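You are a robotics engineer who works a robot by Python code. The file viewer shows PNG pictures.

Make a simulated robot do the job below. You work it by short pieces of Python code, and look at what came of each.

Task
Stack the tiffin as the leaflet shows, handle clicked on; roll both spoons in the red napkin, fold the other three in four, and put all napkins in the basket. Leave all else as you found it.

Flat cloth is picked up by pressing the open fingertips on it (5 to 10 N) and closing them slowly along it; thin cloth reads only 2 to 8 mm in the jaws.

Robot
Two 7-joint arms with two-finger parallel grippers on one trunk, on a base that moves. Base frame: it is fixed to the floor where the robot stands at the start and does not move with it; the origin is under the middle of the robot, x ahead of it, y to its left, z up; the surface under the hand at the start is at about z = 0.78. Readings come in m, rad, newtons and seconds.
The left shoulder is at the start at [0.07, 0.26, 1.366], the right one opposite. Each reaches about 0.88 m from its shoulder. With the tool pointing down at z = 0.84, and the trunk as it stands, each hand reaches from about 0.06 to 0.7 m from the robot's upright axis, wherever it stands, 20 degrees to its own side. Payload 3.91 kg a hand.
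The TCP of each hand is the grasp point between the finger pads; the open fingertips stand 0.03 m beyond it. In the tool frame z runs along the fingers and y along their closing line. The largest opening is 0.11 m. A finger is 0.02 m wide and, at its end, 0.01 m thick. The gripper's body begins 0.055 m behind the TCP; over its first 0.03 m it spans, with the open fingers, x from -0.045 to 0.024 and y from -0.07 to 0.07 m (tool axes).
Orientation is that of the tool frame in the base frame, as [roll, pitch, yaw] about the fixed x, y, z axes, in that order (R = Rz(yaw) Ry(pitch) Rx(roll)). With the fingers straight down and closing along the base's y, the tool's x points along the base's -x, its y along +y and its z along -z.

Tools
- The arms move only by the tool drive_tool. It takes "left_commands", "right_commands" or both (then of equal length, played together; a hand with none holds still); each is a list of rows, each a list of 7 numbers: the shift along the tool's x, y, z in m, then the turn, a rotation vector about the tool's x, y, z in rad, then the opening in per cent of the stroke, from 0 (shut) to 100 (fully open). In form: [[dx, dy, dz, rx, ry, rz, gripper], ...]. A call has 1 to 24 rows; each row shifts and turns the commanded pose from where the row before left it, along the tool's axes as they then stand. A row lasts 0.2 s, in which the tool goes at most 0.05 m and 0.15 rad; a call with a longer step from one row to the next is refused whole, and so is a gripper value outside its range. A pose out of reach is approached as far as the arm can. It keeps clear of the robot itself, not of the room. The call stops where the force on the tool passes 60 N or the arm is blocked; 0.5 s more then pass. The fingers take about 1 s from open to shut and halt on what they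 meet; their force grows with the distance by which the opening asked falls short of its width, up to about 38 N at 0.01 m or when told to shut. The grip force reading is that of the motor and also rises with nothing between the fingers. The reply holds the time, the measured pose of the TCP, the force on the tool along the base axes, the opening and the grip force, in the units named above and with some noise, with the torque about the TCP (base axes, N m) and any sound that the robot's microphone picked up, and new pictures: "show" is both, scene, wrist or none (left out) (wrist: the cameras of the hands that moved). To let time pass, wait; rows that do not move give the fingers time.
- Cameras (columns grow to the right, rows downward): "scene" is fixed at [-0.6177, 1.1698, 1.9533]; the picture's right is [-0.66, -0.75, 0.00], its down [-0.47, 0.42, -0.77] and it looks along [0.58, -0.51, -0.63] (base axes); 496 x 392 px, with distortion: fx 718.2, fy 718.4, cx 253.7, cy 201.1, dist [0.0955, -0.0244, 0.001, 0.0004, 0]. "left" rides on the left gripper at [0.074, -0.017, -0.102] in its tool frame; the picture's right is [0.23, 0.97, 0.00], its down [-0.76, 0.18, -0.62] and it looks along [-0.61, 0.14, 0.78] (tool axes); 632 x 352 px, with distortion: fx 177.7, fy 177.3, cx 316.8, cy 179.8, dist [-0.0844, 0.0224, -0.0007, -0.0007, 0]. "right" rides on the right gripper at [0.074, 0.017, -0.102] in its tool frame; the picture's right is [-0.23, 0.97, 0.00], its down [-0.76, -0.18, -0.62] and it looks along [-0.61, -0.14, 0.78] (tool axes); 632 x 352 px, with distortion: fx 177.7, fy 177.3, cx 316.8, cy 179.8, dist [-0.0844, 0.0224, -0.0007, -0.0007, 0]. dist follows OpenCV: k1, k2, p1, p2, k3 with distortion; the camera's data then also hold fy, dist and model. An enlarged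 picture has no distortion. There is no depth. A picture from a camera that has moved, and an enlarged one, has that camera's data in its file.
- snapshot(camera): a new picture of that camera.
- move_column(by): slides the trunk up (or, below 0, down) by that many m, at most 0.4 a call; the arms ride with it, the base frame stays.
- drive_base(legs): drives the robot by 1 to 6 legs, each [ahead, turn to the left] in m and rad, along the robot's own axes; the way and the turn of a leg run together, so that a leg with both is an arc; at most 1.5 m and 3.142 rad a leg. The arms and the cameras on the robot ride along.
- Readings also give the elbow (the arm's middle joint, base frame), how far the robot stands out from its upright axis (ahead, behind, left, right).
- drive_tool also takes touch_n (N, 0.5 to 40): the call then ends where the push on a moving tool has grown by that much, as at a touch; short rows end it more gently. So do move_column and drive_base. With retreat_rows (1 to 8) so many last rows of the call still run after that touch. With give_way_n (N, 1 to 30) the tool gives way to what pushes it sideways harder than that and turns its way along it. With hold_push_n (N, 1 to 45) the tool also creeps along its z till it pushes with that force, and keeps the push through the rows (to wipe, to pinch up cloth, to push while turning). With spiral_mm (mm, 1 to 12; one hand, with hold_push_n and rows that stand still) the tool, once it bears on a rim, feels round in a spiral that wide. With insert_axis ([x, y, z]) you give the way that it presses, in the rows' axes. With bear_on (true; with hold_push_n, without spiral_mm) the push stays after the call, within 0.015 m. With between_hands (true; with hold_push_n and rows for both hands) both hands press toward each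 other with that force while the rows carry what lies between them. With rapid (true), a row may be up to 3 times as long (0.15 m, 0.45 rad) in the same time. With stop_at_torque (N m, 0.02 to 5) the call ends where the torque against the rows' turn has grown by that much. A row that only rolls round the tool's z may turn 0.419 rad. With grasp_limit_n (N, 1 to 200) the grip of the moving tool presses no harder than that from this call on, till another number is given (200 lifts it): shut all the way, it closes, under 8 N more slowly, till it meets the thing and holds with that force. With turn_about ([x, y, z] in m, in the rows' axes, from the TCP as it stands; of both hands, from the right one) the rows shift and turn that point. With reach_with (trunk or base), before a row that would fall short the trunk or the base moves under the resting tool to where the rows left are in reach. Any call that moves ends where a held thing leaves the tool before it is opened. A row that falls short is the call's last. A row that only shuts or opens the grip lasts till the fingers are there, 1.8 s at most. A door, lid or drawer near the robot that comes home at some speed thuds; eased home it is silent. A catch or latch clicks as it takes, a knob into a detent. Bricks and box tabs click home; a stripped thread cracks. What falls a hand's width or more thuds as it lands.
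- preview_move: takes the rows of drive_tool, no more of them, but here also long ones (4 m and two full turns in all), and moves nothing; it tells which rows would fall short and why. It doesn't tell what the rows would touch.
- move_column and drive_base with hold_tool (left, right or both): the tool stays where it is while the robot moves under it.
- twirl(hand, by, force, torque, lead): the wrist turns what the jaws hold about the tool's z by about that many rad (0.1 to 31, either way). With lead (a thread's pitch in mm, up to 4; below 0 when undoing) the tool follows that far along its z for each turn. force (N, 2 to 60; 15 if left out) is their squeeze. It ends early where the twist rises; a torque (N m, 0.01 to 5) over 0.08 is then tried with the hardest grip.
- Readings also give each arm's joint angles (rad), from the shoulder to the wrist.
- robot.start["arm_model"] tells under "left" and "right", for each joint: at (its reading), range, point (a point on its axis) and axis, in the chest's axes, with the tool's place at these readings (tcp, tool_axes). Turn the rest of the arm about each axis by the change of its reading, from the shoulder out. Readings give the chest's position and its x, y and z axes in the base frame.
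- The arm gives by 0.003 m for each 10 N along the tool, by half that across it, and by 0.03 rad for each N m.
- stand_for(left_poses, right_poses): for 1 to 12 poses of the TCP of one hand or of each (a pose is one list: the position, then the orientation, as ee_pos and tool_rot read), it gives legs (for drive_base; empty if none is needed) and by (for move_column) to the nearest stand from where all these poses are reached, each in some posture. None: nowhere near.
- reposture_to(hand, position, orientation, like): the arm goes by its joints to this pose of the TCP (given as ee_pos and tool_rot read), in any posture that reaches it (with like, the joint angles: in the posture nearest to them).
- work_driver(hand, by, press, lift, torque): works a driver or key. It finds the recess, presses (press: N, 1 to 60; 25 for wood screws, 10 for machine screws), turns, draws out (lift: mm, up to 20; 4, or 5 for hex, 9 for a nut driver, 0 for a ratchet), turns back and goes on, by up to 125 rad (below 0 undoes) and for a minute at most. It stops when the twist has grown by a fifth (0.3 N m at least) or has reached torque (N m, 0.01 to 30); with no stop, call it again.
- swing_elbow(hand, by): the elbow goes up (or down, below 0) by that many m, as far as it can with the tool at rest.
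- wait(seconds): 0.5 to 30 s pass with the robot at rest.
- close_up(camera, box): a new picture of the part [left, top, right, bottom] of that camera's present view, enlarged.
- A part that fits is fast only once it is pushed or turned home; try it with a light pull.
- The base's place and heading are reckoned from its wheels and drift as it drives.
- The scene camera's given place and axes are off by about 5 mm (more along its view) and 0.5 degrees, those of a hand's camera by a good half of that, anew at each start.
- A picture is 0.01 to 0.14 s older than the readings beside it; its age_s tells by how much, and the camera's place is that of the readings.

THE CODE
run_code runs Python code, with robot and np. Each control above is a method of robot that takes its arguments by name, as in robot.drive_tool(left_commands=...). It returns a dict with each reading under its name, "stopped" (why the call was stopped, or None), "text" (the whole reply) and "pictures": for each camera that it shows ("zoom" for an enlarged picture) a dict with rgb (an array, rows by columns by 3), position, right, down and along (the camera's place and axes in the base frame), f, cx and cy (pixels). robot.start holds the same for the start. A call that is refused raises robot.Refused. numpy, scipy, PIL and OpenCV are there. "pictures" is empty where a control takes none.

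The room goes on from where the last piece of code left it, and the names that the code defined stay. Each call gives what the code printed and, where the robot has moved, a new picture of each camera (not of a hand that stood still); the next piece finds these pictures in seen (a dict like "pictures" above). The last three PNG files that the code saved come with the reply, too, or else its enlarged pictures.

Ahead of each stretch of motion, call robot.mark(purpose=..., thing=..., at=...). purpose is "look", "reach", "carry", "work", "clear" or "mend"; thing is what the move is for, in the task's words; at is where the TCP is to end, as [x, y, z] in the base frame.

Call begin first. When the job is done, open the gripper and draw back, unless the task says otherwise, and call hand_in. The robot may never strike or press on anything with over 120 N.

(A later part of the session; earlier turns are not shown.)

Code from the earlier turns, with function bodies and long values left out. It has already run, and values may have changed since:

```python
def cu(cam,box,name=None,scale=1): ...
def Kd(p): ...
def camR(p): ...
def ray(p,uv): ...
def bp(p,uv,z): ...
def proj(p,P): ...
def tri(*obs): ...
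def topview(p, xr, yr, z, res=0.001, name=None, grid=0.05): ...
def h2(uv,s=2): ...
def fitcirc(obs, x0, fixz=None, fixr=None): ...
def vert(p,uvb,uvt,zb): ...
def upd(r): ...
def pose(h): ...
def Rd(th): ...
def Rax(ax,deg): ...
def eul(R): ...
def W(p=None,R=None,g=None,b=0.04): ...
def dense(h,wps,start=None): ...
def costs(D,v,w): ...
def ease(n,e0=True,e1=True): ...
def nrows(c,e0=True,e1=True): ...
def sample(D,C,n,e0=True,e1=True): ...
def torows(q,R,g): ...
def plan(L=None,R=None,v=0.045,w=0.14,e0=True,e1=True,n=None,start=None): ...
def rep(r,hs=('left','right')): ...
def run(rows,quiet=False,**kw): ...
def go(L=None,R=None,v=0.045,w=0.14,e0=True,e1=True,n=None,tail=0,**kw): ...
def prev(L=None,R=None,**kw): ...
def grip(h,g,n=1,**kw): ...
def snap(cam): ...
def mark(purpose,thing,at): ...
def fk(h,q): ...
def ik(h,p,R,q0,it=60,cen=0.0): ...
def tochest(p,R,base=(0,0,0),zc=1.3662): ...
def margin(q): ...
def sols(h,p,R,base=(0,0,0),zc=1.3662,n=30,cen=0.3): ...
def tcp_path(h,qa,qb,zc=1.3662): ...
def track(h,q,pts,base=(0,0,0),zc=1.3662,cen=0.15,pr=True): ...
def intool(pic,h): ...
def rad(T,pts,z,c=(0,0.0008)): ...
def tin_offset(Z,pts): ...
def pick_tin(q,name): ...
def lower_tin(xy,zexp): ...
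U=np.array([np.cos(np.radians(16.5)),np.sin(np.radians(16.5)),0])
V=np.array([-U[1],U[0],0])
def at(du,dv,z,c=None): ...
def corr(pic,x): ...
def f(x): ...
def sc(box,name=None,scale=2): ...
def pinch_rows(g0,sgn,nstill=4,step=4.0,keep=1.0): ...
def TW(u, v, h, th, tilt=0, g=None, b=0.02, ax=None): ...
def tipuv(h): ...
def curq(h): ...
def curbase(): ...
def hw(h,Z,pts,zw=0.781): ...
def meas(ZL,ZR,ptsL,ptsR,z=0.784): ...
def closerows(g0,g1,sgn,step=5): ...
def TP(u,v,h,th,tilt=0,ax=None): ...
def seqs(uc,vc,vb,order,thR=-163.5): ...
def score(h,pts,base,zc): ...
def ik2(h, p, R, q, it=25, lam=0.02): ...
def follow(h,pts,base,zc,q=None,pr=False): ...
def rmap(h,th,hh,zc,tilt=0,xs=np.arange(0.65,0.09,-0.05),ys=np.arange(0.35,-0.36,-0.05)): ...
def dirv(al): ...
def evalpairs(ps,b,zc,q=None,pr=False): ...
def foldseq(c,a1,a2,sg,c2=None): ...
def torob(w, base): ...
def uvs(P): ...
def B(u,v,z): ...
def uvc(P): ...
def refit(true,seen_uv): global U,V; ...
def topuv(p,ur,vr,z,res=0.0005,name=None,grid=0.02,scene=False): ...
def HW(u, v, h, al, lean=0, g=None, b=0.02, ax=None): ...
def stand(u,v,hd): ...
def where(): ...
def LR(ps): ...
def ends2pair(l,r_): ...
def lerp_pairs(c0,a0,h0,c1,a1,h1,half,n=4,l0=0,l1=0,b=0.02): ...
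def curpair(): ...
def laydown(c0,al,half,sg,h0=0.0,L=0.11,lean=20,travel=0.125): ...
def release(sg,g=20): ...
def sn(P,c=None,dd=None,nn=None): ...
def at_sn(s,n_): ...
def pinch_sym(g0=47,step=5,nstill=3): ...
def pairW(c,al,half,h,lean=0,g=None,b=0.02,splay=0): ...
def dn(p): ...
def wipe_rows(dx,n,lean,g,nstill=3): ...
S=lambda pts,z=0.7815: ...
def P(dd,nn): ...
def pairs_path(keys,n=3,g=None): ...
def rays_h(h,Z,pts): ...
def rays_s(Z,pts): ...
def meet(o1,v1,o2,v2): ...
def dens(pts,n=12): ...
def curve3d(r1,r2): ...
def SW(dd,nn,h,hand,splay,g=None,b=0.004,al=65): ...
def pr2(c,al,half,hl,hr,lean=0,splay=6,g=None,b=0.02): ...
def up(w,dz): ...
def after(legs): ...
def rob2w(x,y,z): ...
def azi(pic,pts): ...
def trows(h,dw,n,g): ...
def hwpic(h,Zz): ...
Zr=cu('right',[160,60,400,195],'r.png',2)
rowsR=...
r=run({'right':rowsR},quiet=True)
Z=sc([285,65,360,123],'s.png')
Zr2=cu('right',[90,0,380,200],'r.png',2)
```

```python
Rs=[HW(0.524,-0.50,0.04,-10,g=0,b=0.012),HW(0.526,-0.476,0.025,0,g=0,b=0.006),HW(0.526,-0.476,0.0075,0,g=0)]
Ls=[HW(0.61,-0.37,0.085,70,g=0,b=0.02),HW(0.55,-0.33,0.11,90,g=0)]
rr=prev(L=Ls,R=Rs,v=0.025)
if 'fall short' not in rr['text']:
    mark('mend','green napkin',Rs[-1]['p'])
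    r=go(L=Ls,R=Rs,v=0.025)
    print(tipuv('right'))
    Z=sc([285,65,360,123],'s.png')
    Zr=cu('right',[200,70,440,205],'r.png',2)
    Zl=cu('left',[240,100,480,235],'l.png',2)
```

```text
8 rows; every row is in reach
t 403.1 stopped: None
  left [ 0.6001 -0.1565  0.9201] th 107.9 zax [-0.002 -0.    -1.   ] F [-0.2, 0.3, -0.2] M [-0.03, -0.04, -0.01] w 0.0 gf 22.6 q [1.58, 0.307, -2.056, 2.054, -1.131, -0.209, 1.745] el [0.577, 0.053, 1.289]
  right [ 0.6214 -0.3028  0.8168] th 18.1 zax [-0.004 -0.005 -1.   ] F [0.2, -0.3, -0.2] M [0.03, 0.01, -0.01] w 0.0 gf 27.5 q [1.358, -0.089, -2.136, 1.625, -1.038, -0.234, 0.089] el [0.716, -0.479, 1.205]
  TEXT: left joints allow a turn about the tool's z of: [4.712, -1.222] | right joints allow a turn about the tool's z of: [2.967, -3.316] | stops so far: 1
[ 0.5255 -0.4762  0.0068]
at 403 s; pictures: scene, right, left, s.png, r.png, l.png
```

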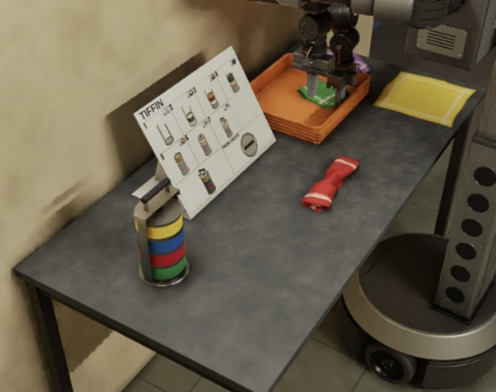

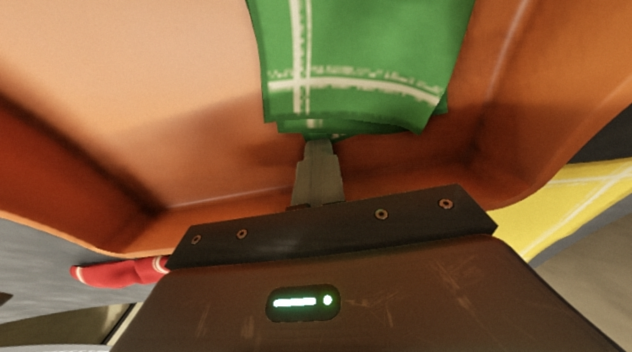

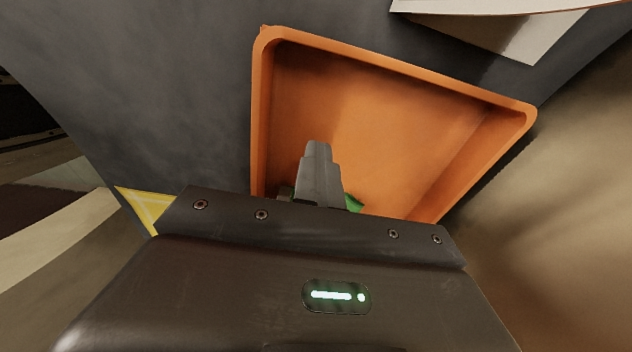

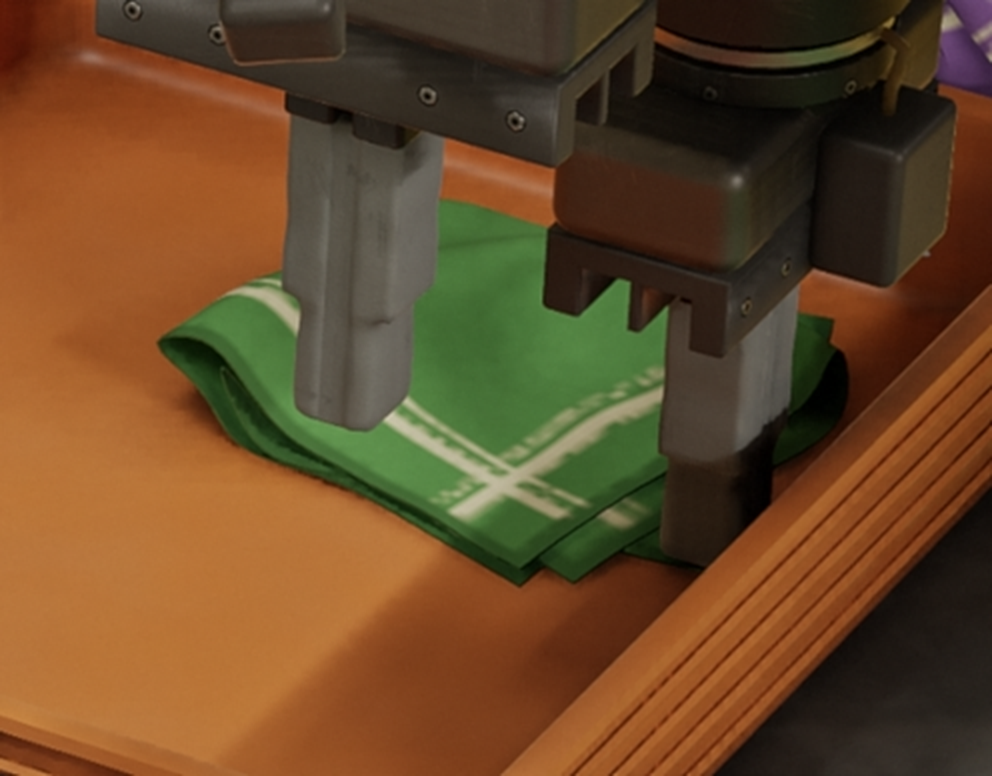

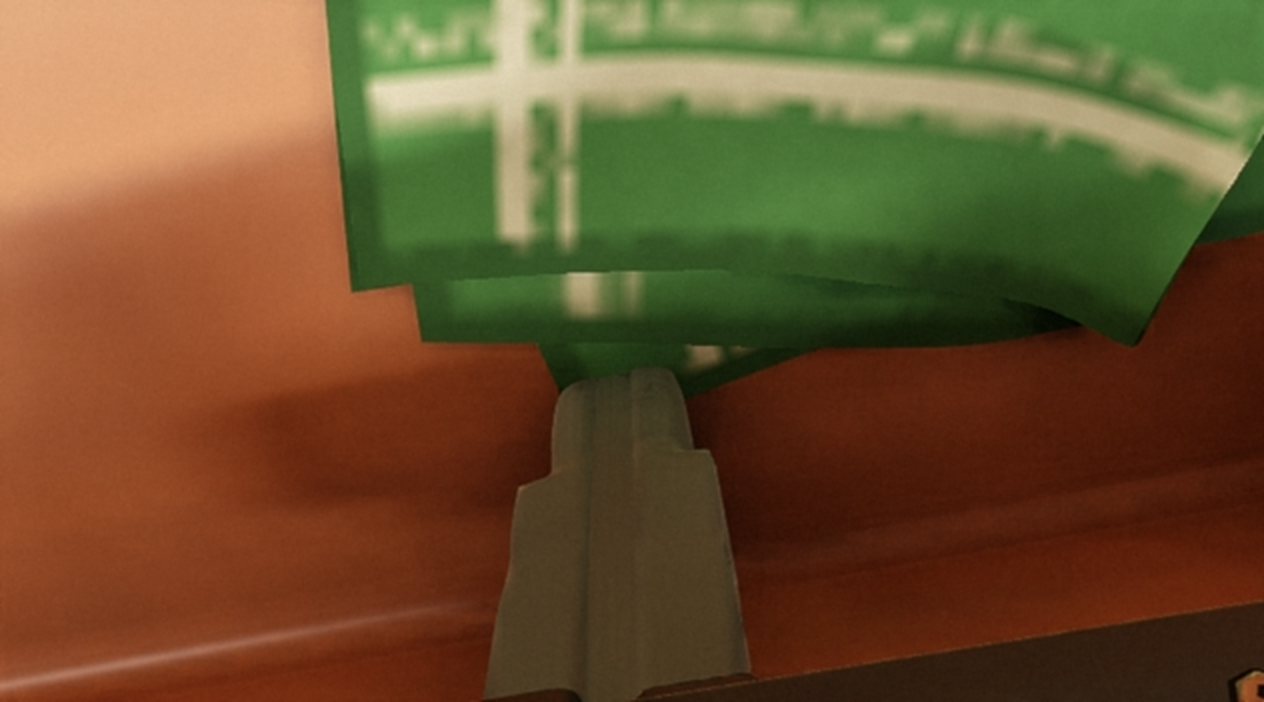

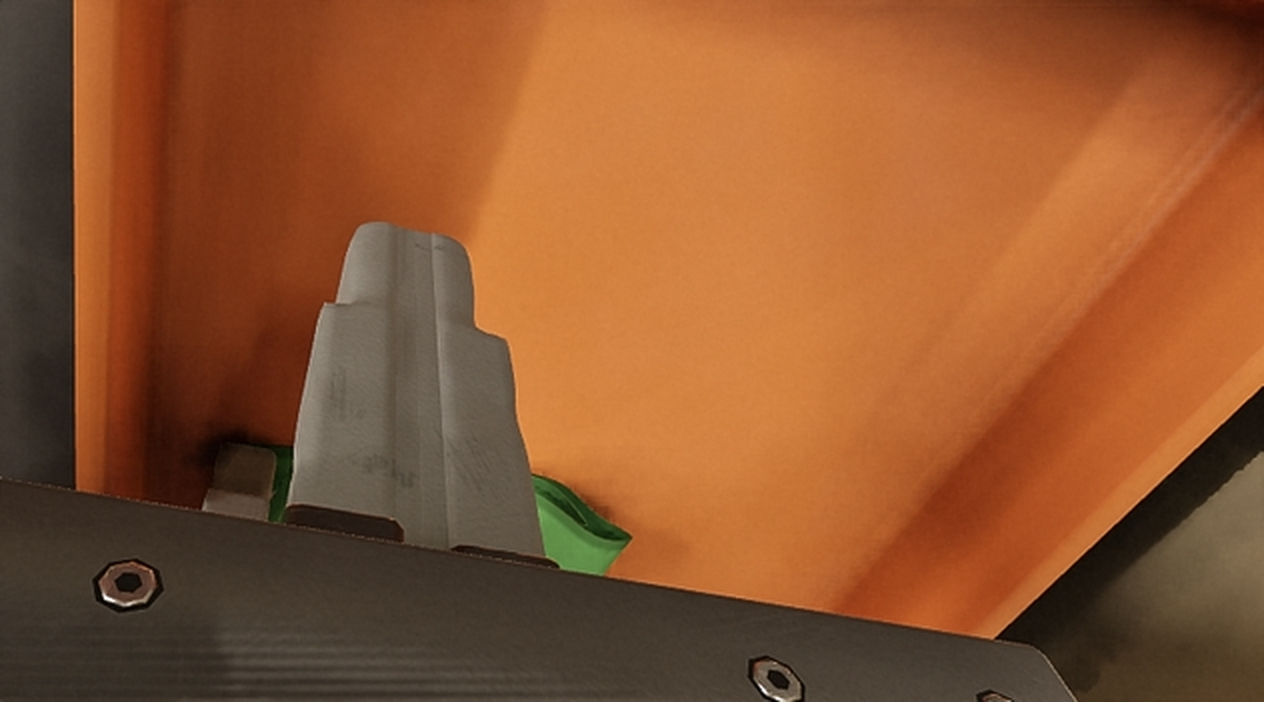

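```python
rows=[[0,0,0,0,0,0,0]]*3+trows('right',0.024*(0.55*U+0.835*V),6,0)
r=run({'right':rows},hold_push_n=3)
print(tipuv('right'))
Z=sc([285,65,360,123],'s.png')
Zr=cu('right',[200,70,440,205],'r.png',2)
```

```text
t 405.4 stopped: None
  right [ 0.6279 -0.2799  0.8162] th 18.1 zax [-0.002 -0.004 -1.   ] F [0.4, -1.1, 3.2] M [0.03, 0.0, -0.02] w 0.0 gf 26.8 q [1.353, -0.136, -2.126, 1.531, -1.042, -0.192, 0.054] el [0.707, -0.462, 1.204]
  TEXT: right joints allow a turn about the tool's z of: [3.142, -3.316] | stops so far: 1
[ 0.5388 -0.4564  0.0062]
at 405 s; pictures: scene, right, s.png, r.png
```

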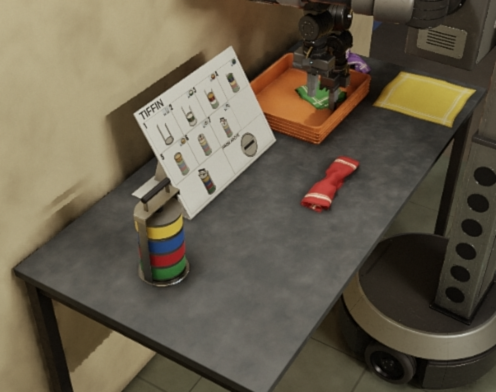

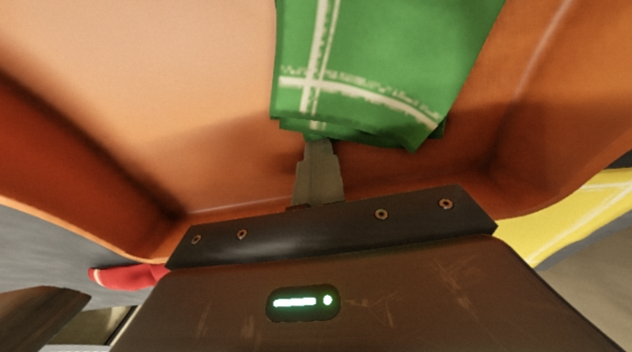

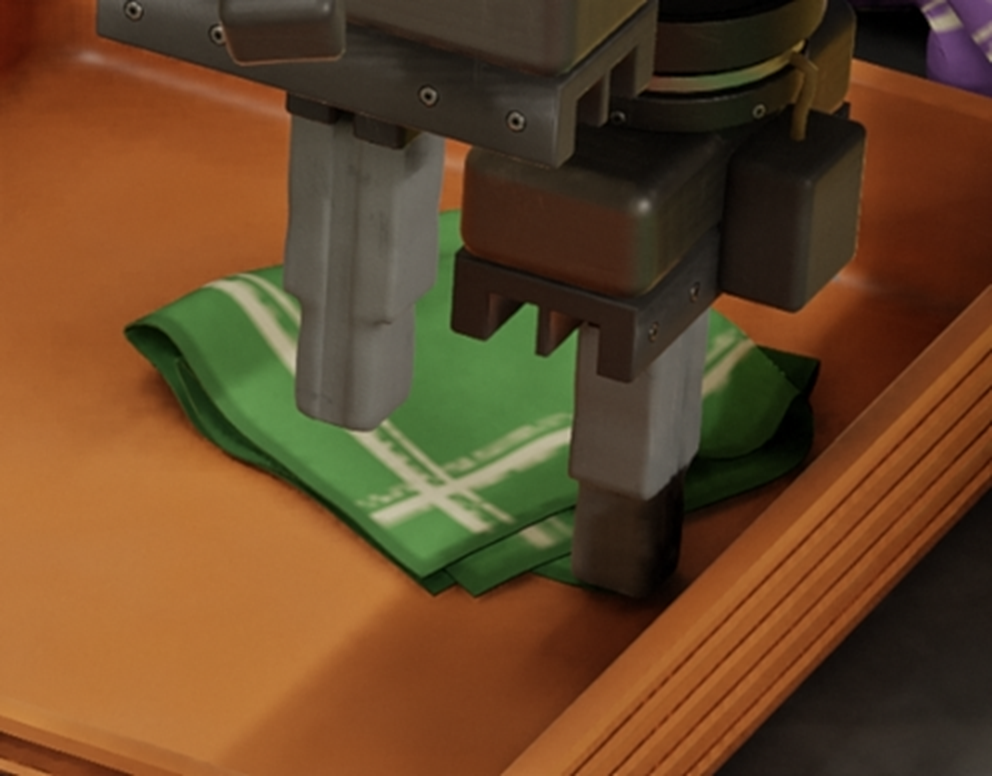

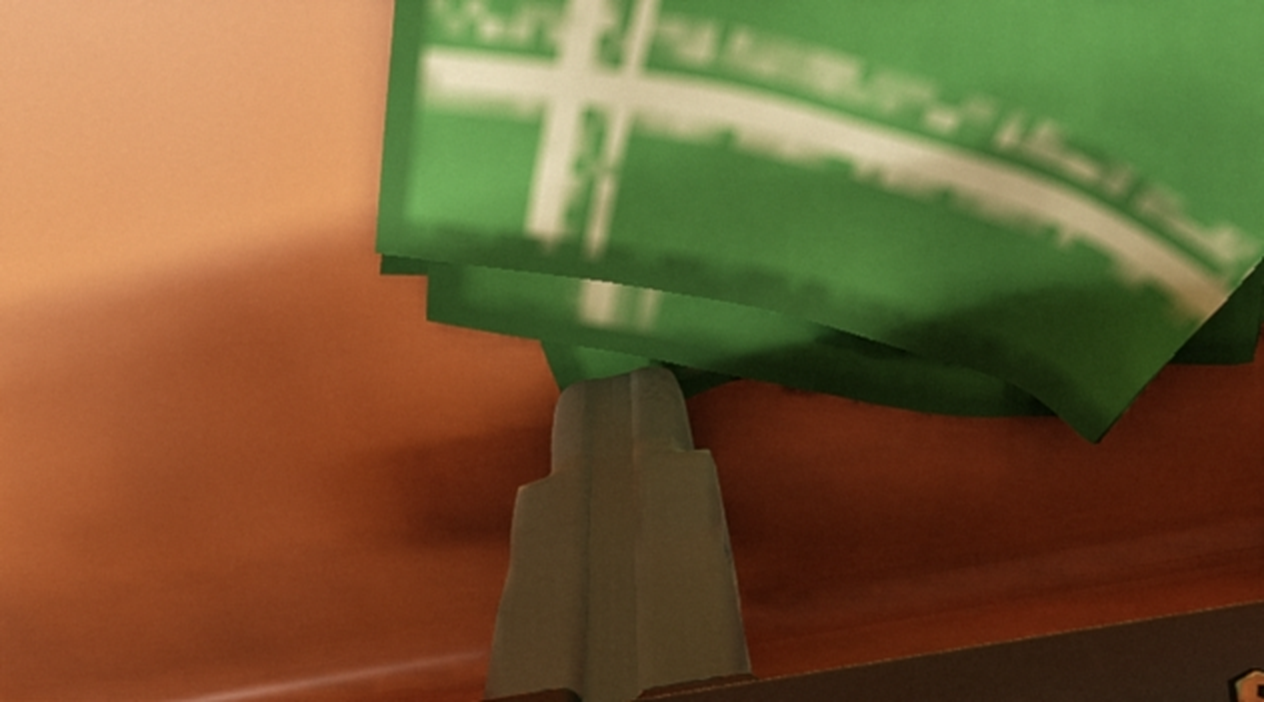

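```python
Zl=cu('left',[290,150,410,218],'l.png',2)
Z=sc([288,78,328,110],'s.png')
print(hw('right',Zr,[(376,251),(381,274),(427,319),(541,340),(560,388),(690,398),(650,360)],0.787).round(4).tolist())
```

```text
[[0.5772, -0.4259, 0.787], [0.5738, -0.4253, 0.787], [0.5656, -0.4296, 0.787], [0.5583, -0.4459, 0.787], [0.5496, -0.4467, 0.787], [0.5431, -0.4672, 0.787], [0.5512, -0.4621, 0.787]]
at 405 s; pictures: l.png, s.png
```

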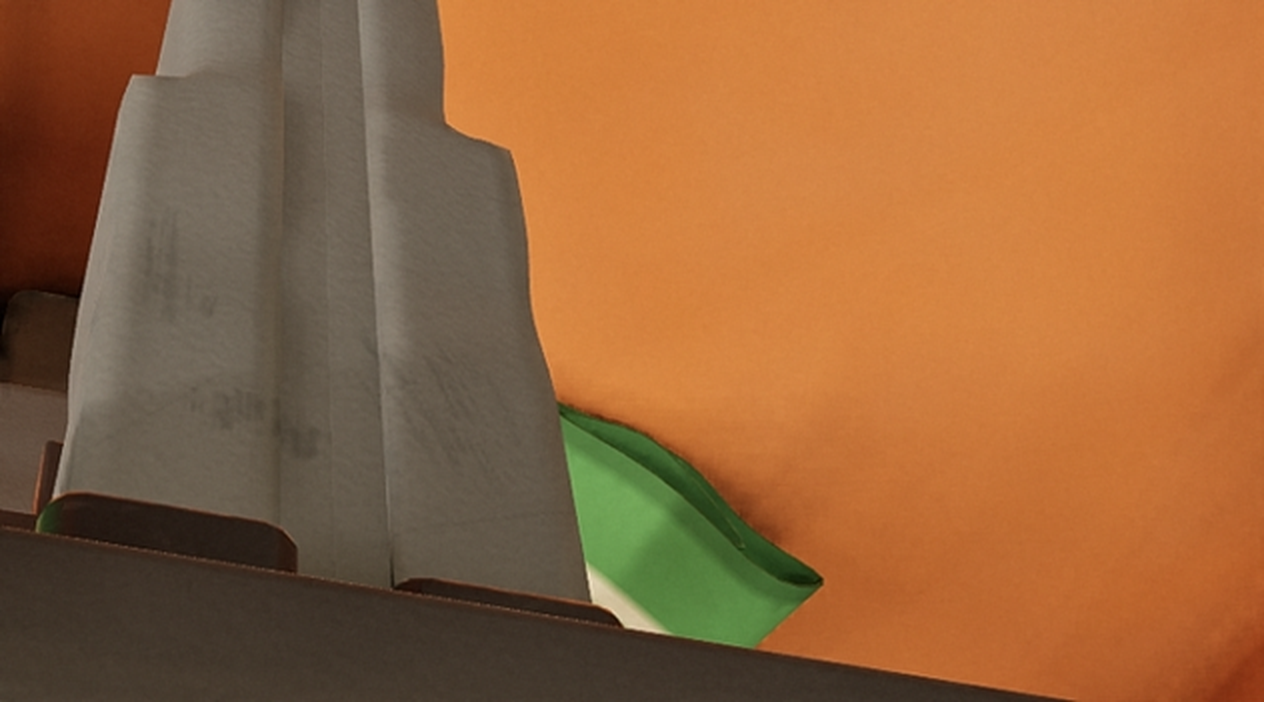

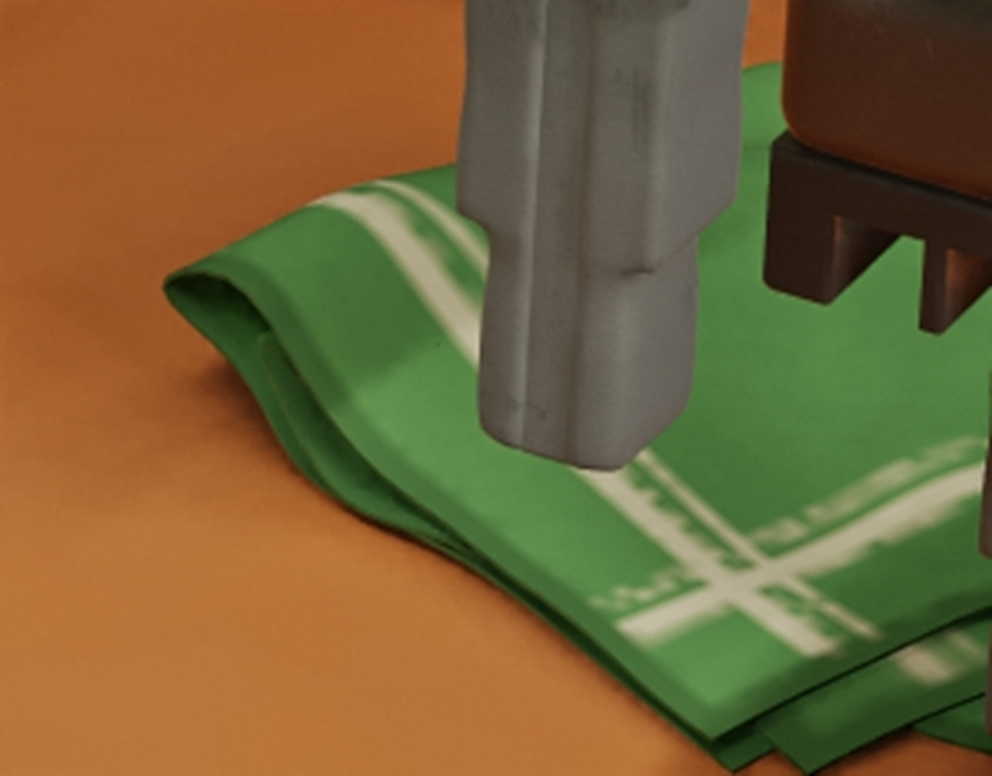

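```python
os_,vs_=rays_s(Z,[(164,287),(260,340)]); ol,vl=rays_h('left',Zl,[(823,581),(743,547)])
for a,b in zip(vs_,vl): X,e=meet(os_,a,ol,b); print(X.round(4),round(e,4))
Rs=[HW(0.541,-0.46,0.04,0,g=0,b=0.015),HW(0.62,-0.49,0.06,0,g=0,b=0.03),HW(0.684,-0.474,0.045,0,g=0,b=0.012),HW(0.688,-0.474,0.0085,0,g=0)]
Ls=[HW(0.545,-0.335,0.10,90,g=0,b=0.01),HW(0.54,-0.36,0.07,90,g=0,b=0.02),HW(0.538,-0.43,0.035,90,g=0,b=0.015),HW(0.538,-0.456,0.02,90,g=0,b=0.005),HW(0.538,-0.456,0.0075,90,g=0)]
rr=prev(L=Ls,R=Rs,v=0.03)
rr=prev(L=Ls+[HW(0.551,-0.436,0.0075,90,g=0)],R=Rs+[Rs[-1]],v=0.03)
```

```text
[ 0.6788 -0.4659  0.8018] -0.0005
[ 0.6622 -0.4619  0.801 ] -0.0004
9 rows; every row is in reach
9 rows; left hand would fall short: row 5, 6 (row 5: the arm would meet the other arm; short by 0.024 m and 0.0 rad; the last pose is in reach with the trunk moved by -0.35 m; with reach_with the robot looks for a place from which the rows are in reach)
right hand would fall short: row 5, 6 (row 5: the arm would meet the other arm; short by 0.009 m and 0.0 rad; another posture of the arm reaches the last pose; with reach_with the robot looks for a place from which the rows are in reach)
at 405 s; pictures: scene
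```

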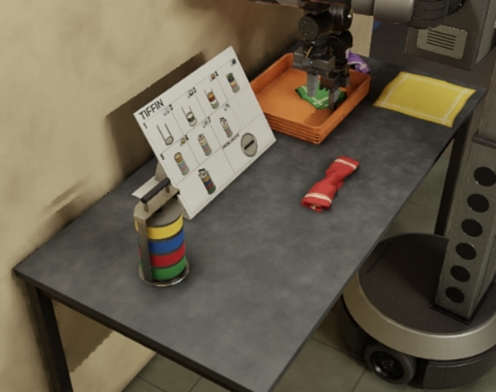

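```python
Rs=[HW(0.540,-0.458,0.04,0,g=0,b=0.015),HW(0.62,-0.49,0.06,-8,g=0,b=0.03),HW(0.678,-0.476,0.04,-15,g=0,b=0.012),HW(0.681,-0.476,0.009,-15,g=0)]
Ls=[HW(0.54,-0.37,0.07,90,g=0,b=0.02),HW(0.538,-0.445,0.035,90,g=0,b=0.012),HW(0.538,-0.456,0.0085,90,g=0)]
rR=plan(None,Rs,0.035,0.14,True,True,None)['right']; rL=plan(Ls,None,0.035,0.14,True,True,None)['left']
z7=[0,0,0,0,0,0,0]; k=4
rL=[z7]*k+rL; n=max(len(rL),len(rR)); rL+=[z7]*(n-len(rL)); rR+=[z7]*(n-len(rR)); print(n)
pL=Ls[-1]['R'].T@(0.024*(0.55*U+0.835*V))
rr=robot.preview_move(left_commands=rL+[list(pL)+[0,0,0,0]],right_commands=rR+[z7]); print(rr['text'][:500])
if 'fall short' not in rr['text']:
    mark('mend','green napkin',Rs[-1]['p'])
    r=run({'left':rL,'right':rR})
    print(tipuv('left'),tipuv('right'))
    Z=sc([280,65,355,123],'s.png')
    Zr=cu('right',[200,70,440,205],'r.png',2)
    Zl=cu('left',[240,100,480,235],'l.png',2)
```

```text
11
every row is in reach
t 408.1 stopped: None
  left [ 0.6274 -0.2799  0.8186] th 107.8 zax [-0.004  0.001 -1.   ] F [-0.3, 0.3, 0.2] M [-0.04, -0.05, 0.0] w 0.0 gf 23.0 q [1.346, -0.047, -2.094, 1.613, -1.068, -0.243, 1.703] el [0.607, -0.077, 1.2]
  right [ 0.7694 -0.2551  0.8182] th 2.6 zax [-0.     0.006 -1.   ] F [0.1, -0.5, -0.3] M [0.05, 0.01, -0.01] w 0.0 gf 26.9 q [1.347, -0.173, -2.121, 0.949, -1.021, 0.101, -0.136] el [0.7, -0.45, 1.202]
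  TEXT: left joints allow a turn about the tool's z of: [4.887, -1.396] | right joints allow a turn about the tool's z of: [4.363, -1.047] | stops so far: 1
[ 0.5383 -0.456   0.0086] [ 0.6812 -0.4758  0.0082]
at 408 s; pictures: scene, right, left, s.png, r.png, l.png
```

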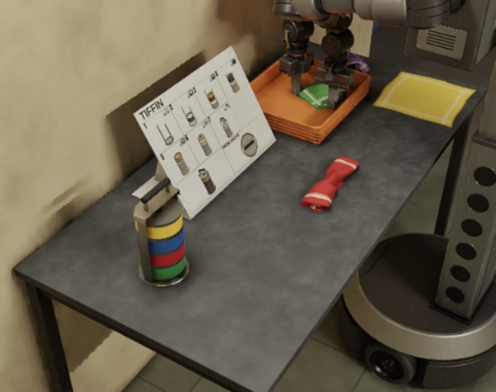

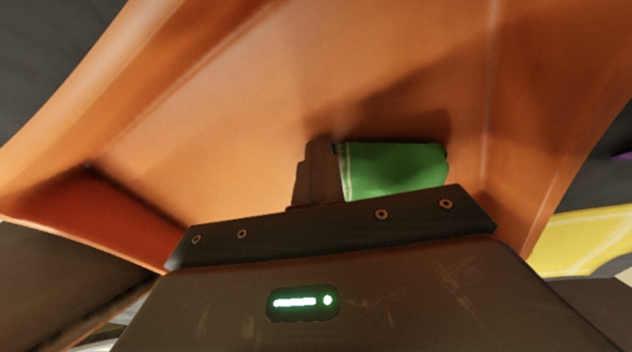

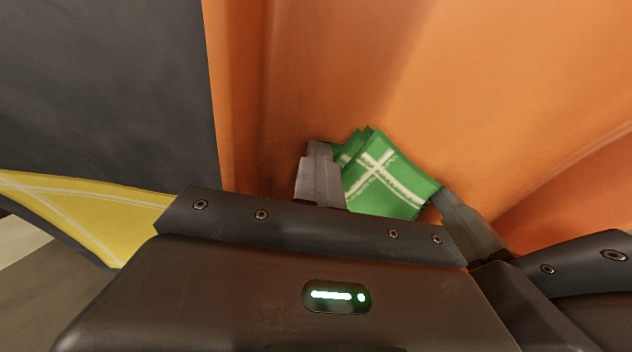

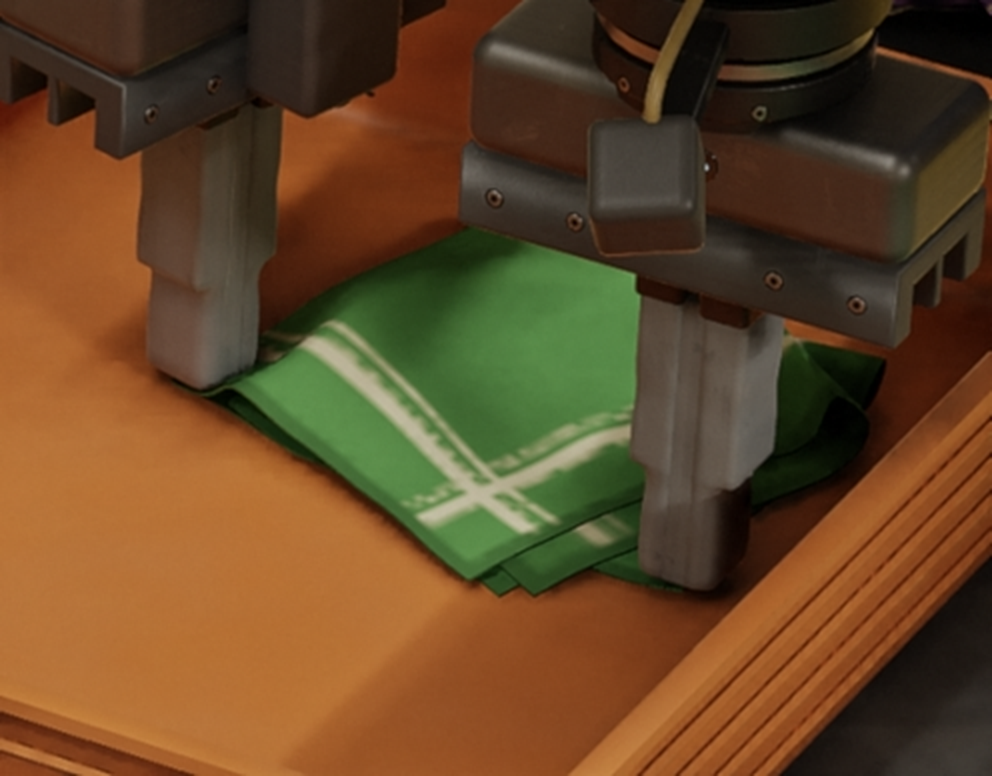

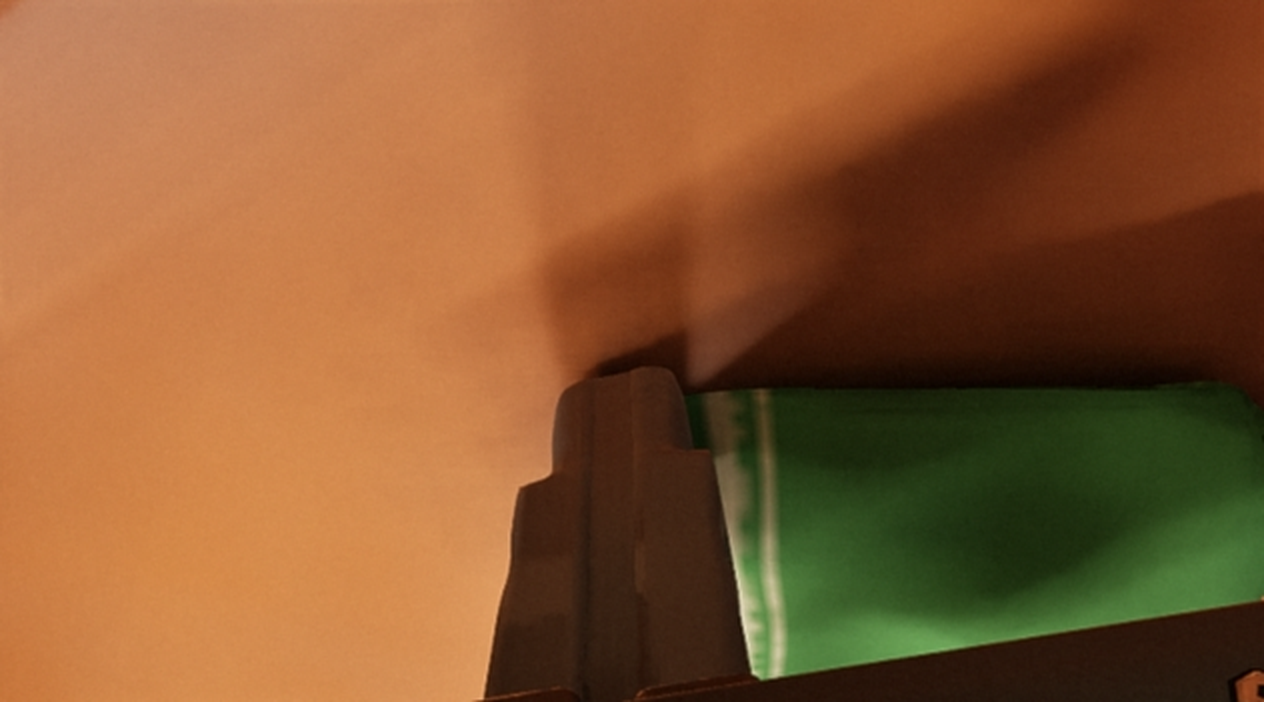

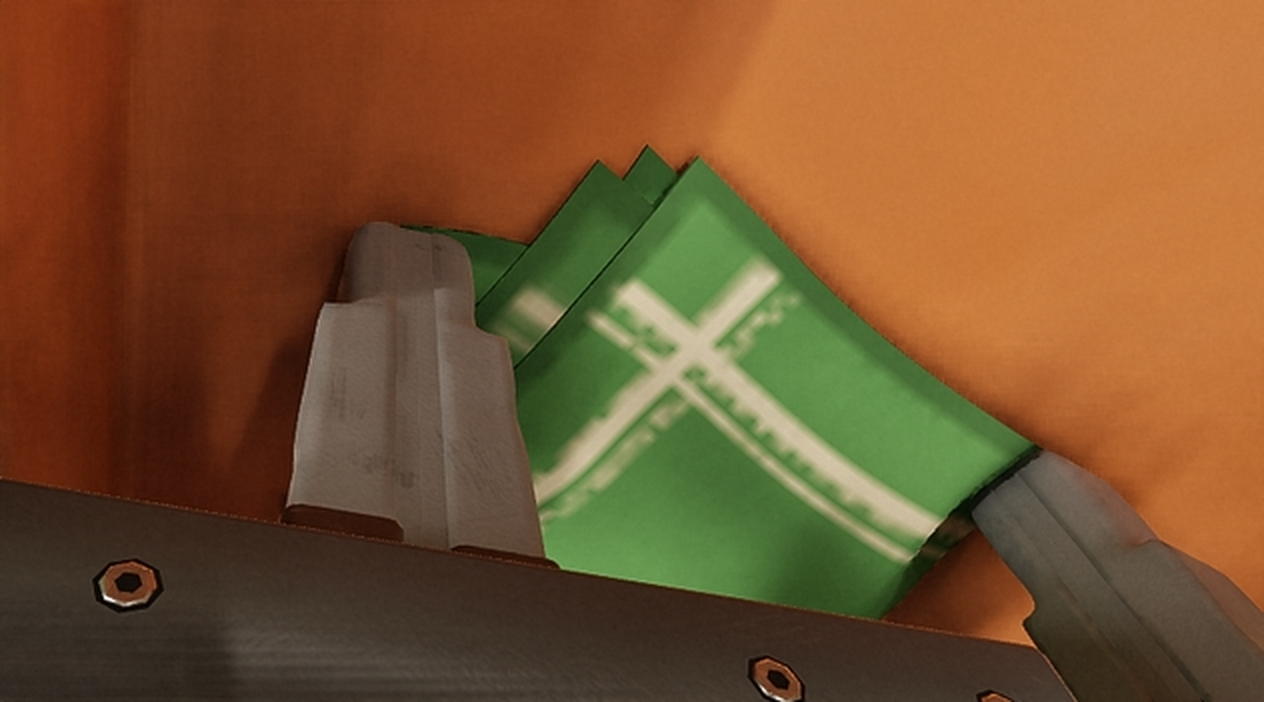

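```python
rowsL=[z7]*4+trows('left',0.023*(0.5*U+0.866*V),6,0)
r=run({'left':rowsL,'right':[z7]*len(rowsL)},hold_push_n=3.5)
print(tipuv('left'),tipuv('right'))
Z=sc([280,65,355,123],'s.png')
Zl=cu('left',[240,100,480,235],'l.png',2)
```

```text
t 410.4 stopped: None
  left [ 0.632  -0.2579  0.8162] th 107.8 zax [-0.001 -0.002 -1.   ] F [-0.4, -0.3, 2.7] M [-0.06, -0.04, -0.01] w 0.0 gf 23.7 q [1.349, 0.005, -2.1, 1.621, -1.049, -0.244, 1.655] el [0.604, -0.057, 1.201]
  right [ 0.7692 -0.2554  0.8166] th 2.6 zax [ 0.002  0.006 -1.   ] F [0.3, -0.2, 4.9] M [-0.01, 0.02, -0.01] w 0.0 gf 26.8 q [1.344, -0.176, -2.124, 0.941, -1.019, 0.103, -0.141] el [0.699, -0.449, 1.2]
  TEXT: left joints allow a turn about the tool's z of: [4.887, -1.396] | right joints allow a turn about the tool's z of: [4.538, -0.524] | stops so far: 1
[ 0.5494 -0.4366  0.0062] [ 0.681  -0.476   0.0066]
at 410 s; pictures: scene, left, s.png, l.png
```

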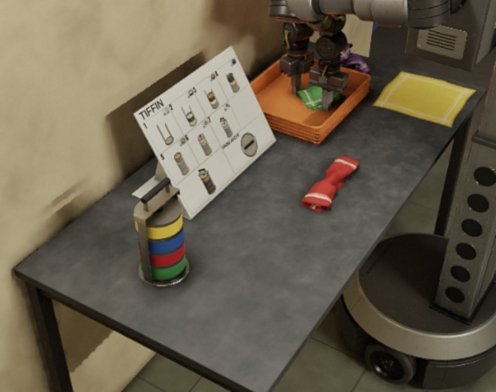

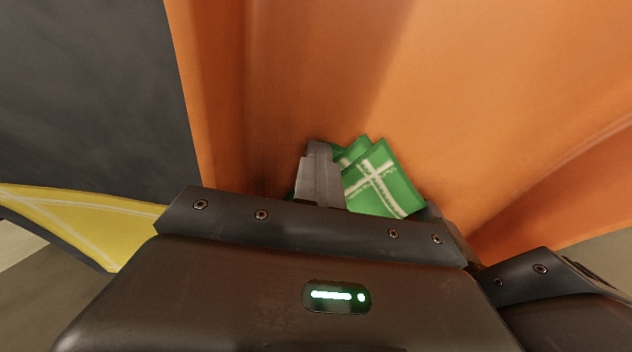

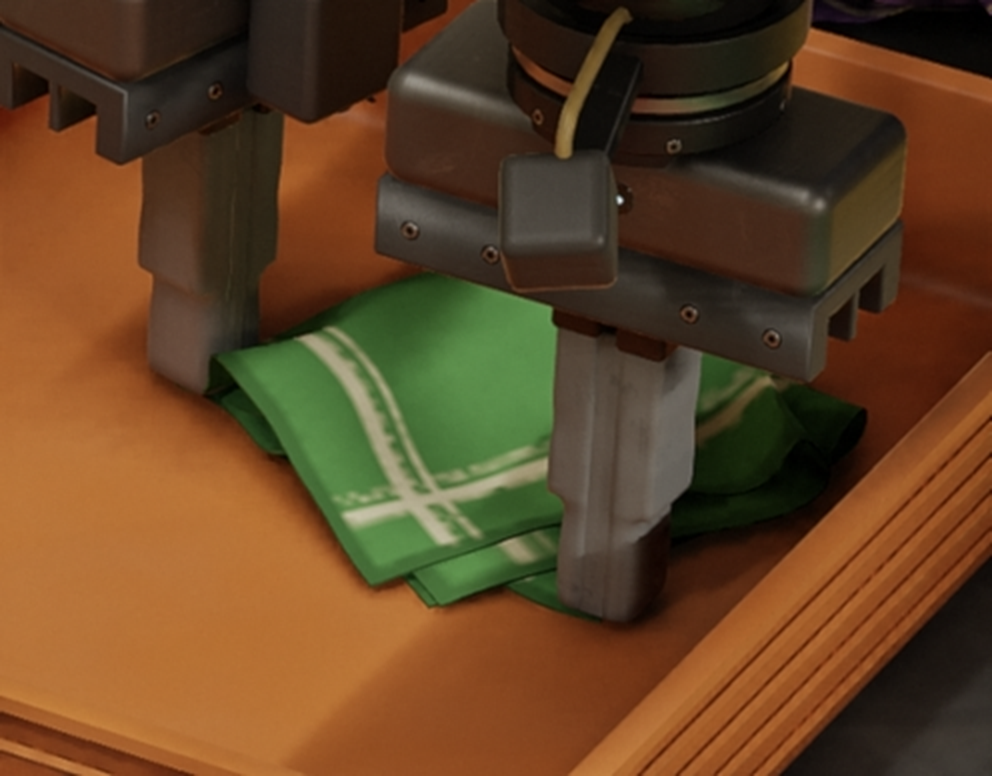

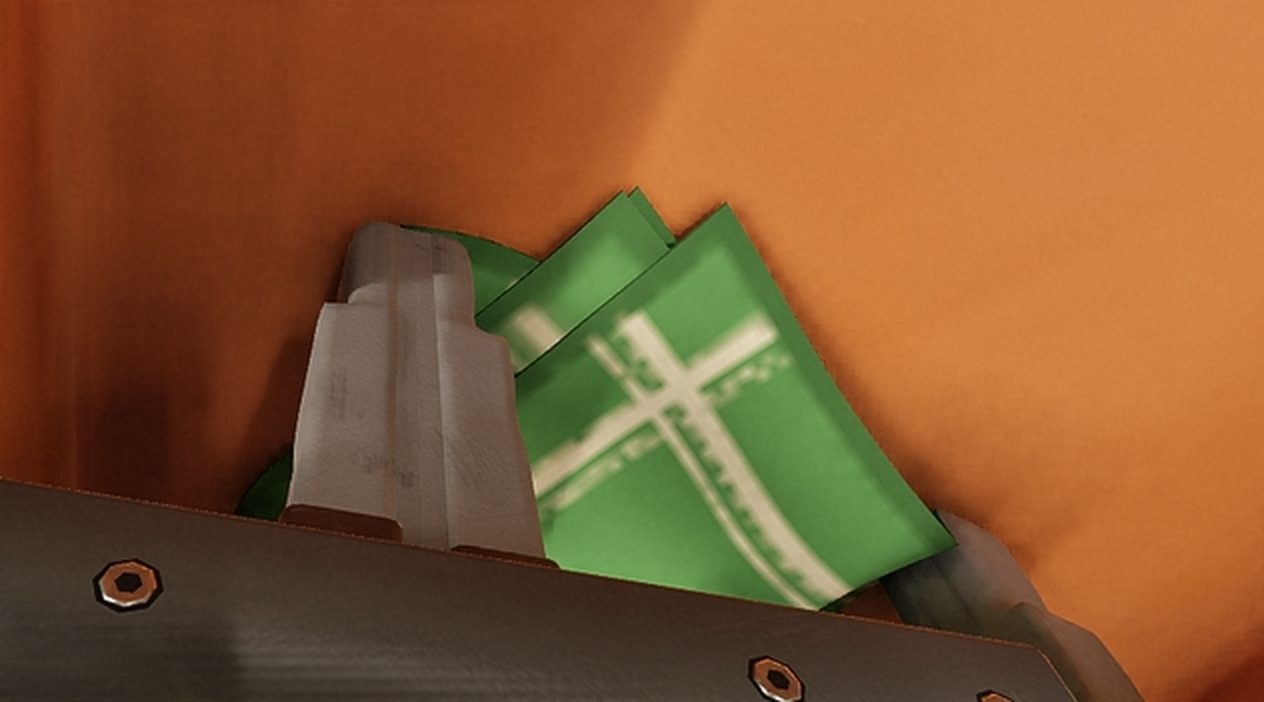

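```python
rowsL=trows('left',-0.027*(0.5*U+0.866*V),6,0)
r=run({'left':rowsL,'right':[z7]*len(rowsL)},hold_push_n=3.5)
print(tipuv('left'),tipuv('right'))
Z=sc([280,65,355,123],'s.png')
Zl=cu('left',[240,100,480,235],'l.png',2)
```

```text
t 412.1 stopped: None
  left [ 0.627  -0.2836  0.8162] th 107.8 zax [-0.002 -0.    -1.   ] F [-0.1, 1.2, 2.7] M [-0.05, -0.06, 0.01] w 0.0 gf 23.2 q [1.333, -0.054, -2.084, 1.6, -1.075, -0.25, 1.698] el [0.606, -0.08, 1.196]
  right [ 0.7692 -0.2554  0.8166] th 2.6 zax [-0.     0.006 -1.   ] F [0.0, -0.6, 5.2] M [0.0, 0.01, -0.01] w 0.0 gf 27.7 q [1.344, -0.176, -2.122, 0.941, -1.021, 0.103, -0.141] el [0.699, -0.449, 1.2]
  TEXT: left joints allow a turn about the tool's z of: [4.887, -1.396] | right joints allow a turn about the tool's z of: [4.538, -1.047] | stops so far: 1
[ 0.5368 -0.4595  0.0062] [ 0.6809 -0.476   0.0066]
at 412 s; pictures: scene, left, s.png, l.png
```

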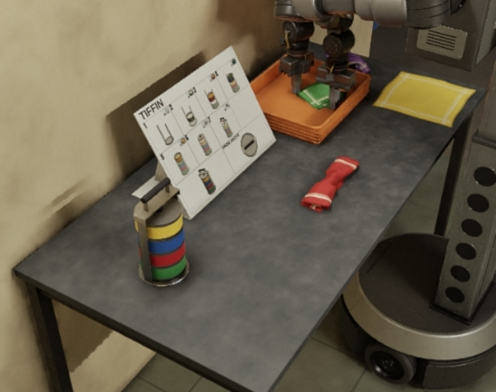

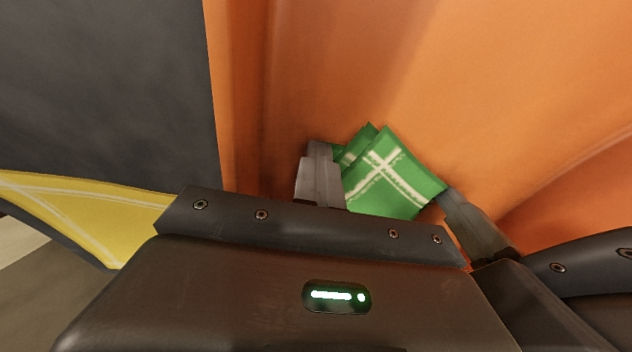

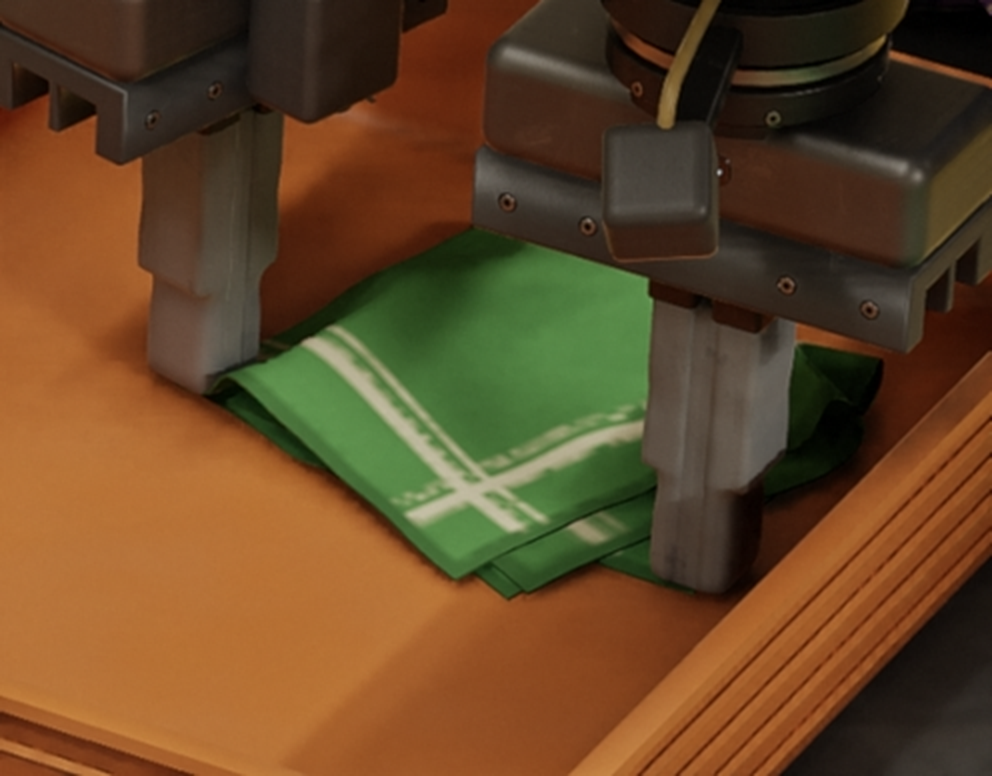

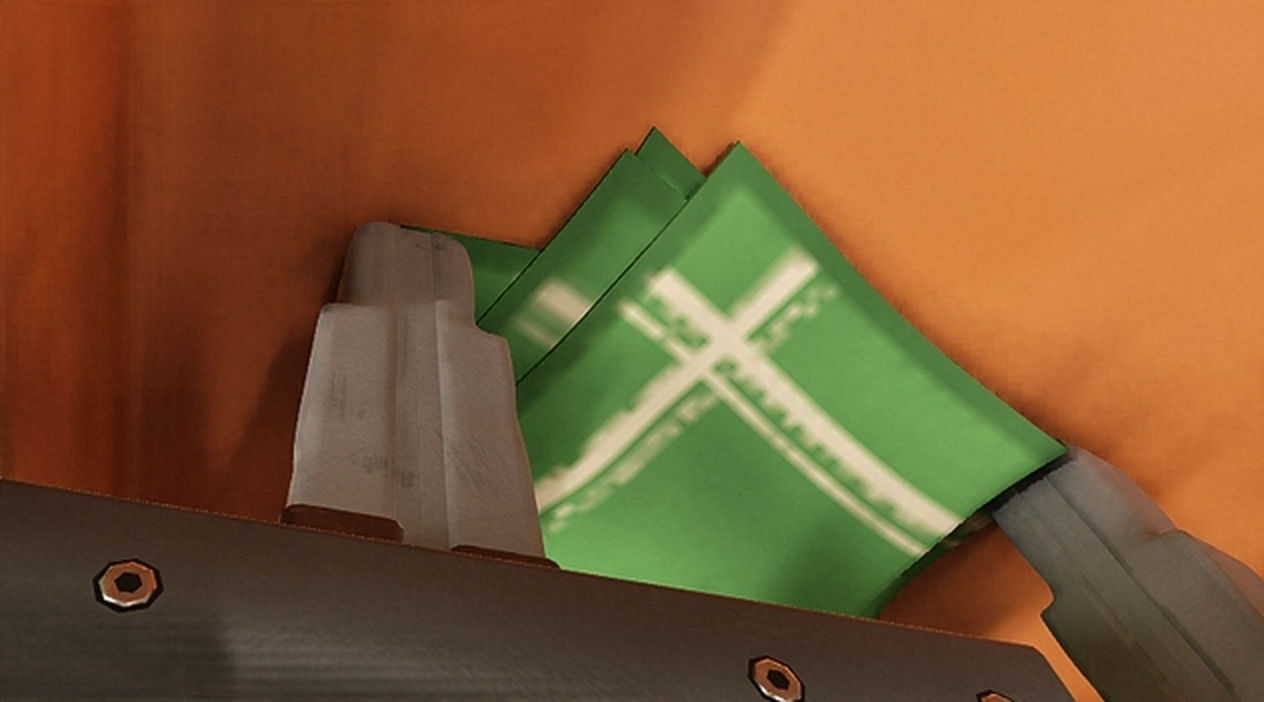

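```python
Ls=[HW(0.537,-0.458,0.035,90,g=0,b=0.012),HW(0.535,-0.38,0.085,90,g=20,b=0.02),HW(0.50,-0.33,0.115,90,g=47)]
Rs=[HW(0.683,-0.476,0.045,-15,g=0,b=0.015),HW(0.63,-0.53,0.075,-18,g=20,b=0.02),HW(0.555,-0.545,0.075,-22,g=28)]
rr=prev(L=Ls,R=Rs,v=0.035)
if 'fall short' not in rr['text']:
    mark('clear','green napkin',Rs[-1]['p'])
    r=go(L=Ls,R=Rs,v=0.035,quiet=True)
    Z=sc([285,65,360,123],'s.png')
    Zr2=cu('right',[90,0,380,200],'r.png',2)
    topuv(hwpic('right',Zr2),(0.48,0.72),(-0.62,-0.38),0.787,0.00025,'t.png',0.02);
```

```text
8 rows; every row is in reach
at 414 s; pictures: scene, right, left, s.png, r.png, t.png
```

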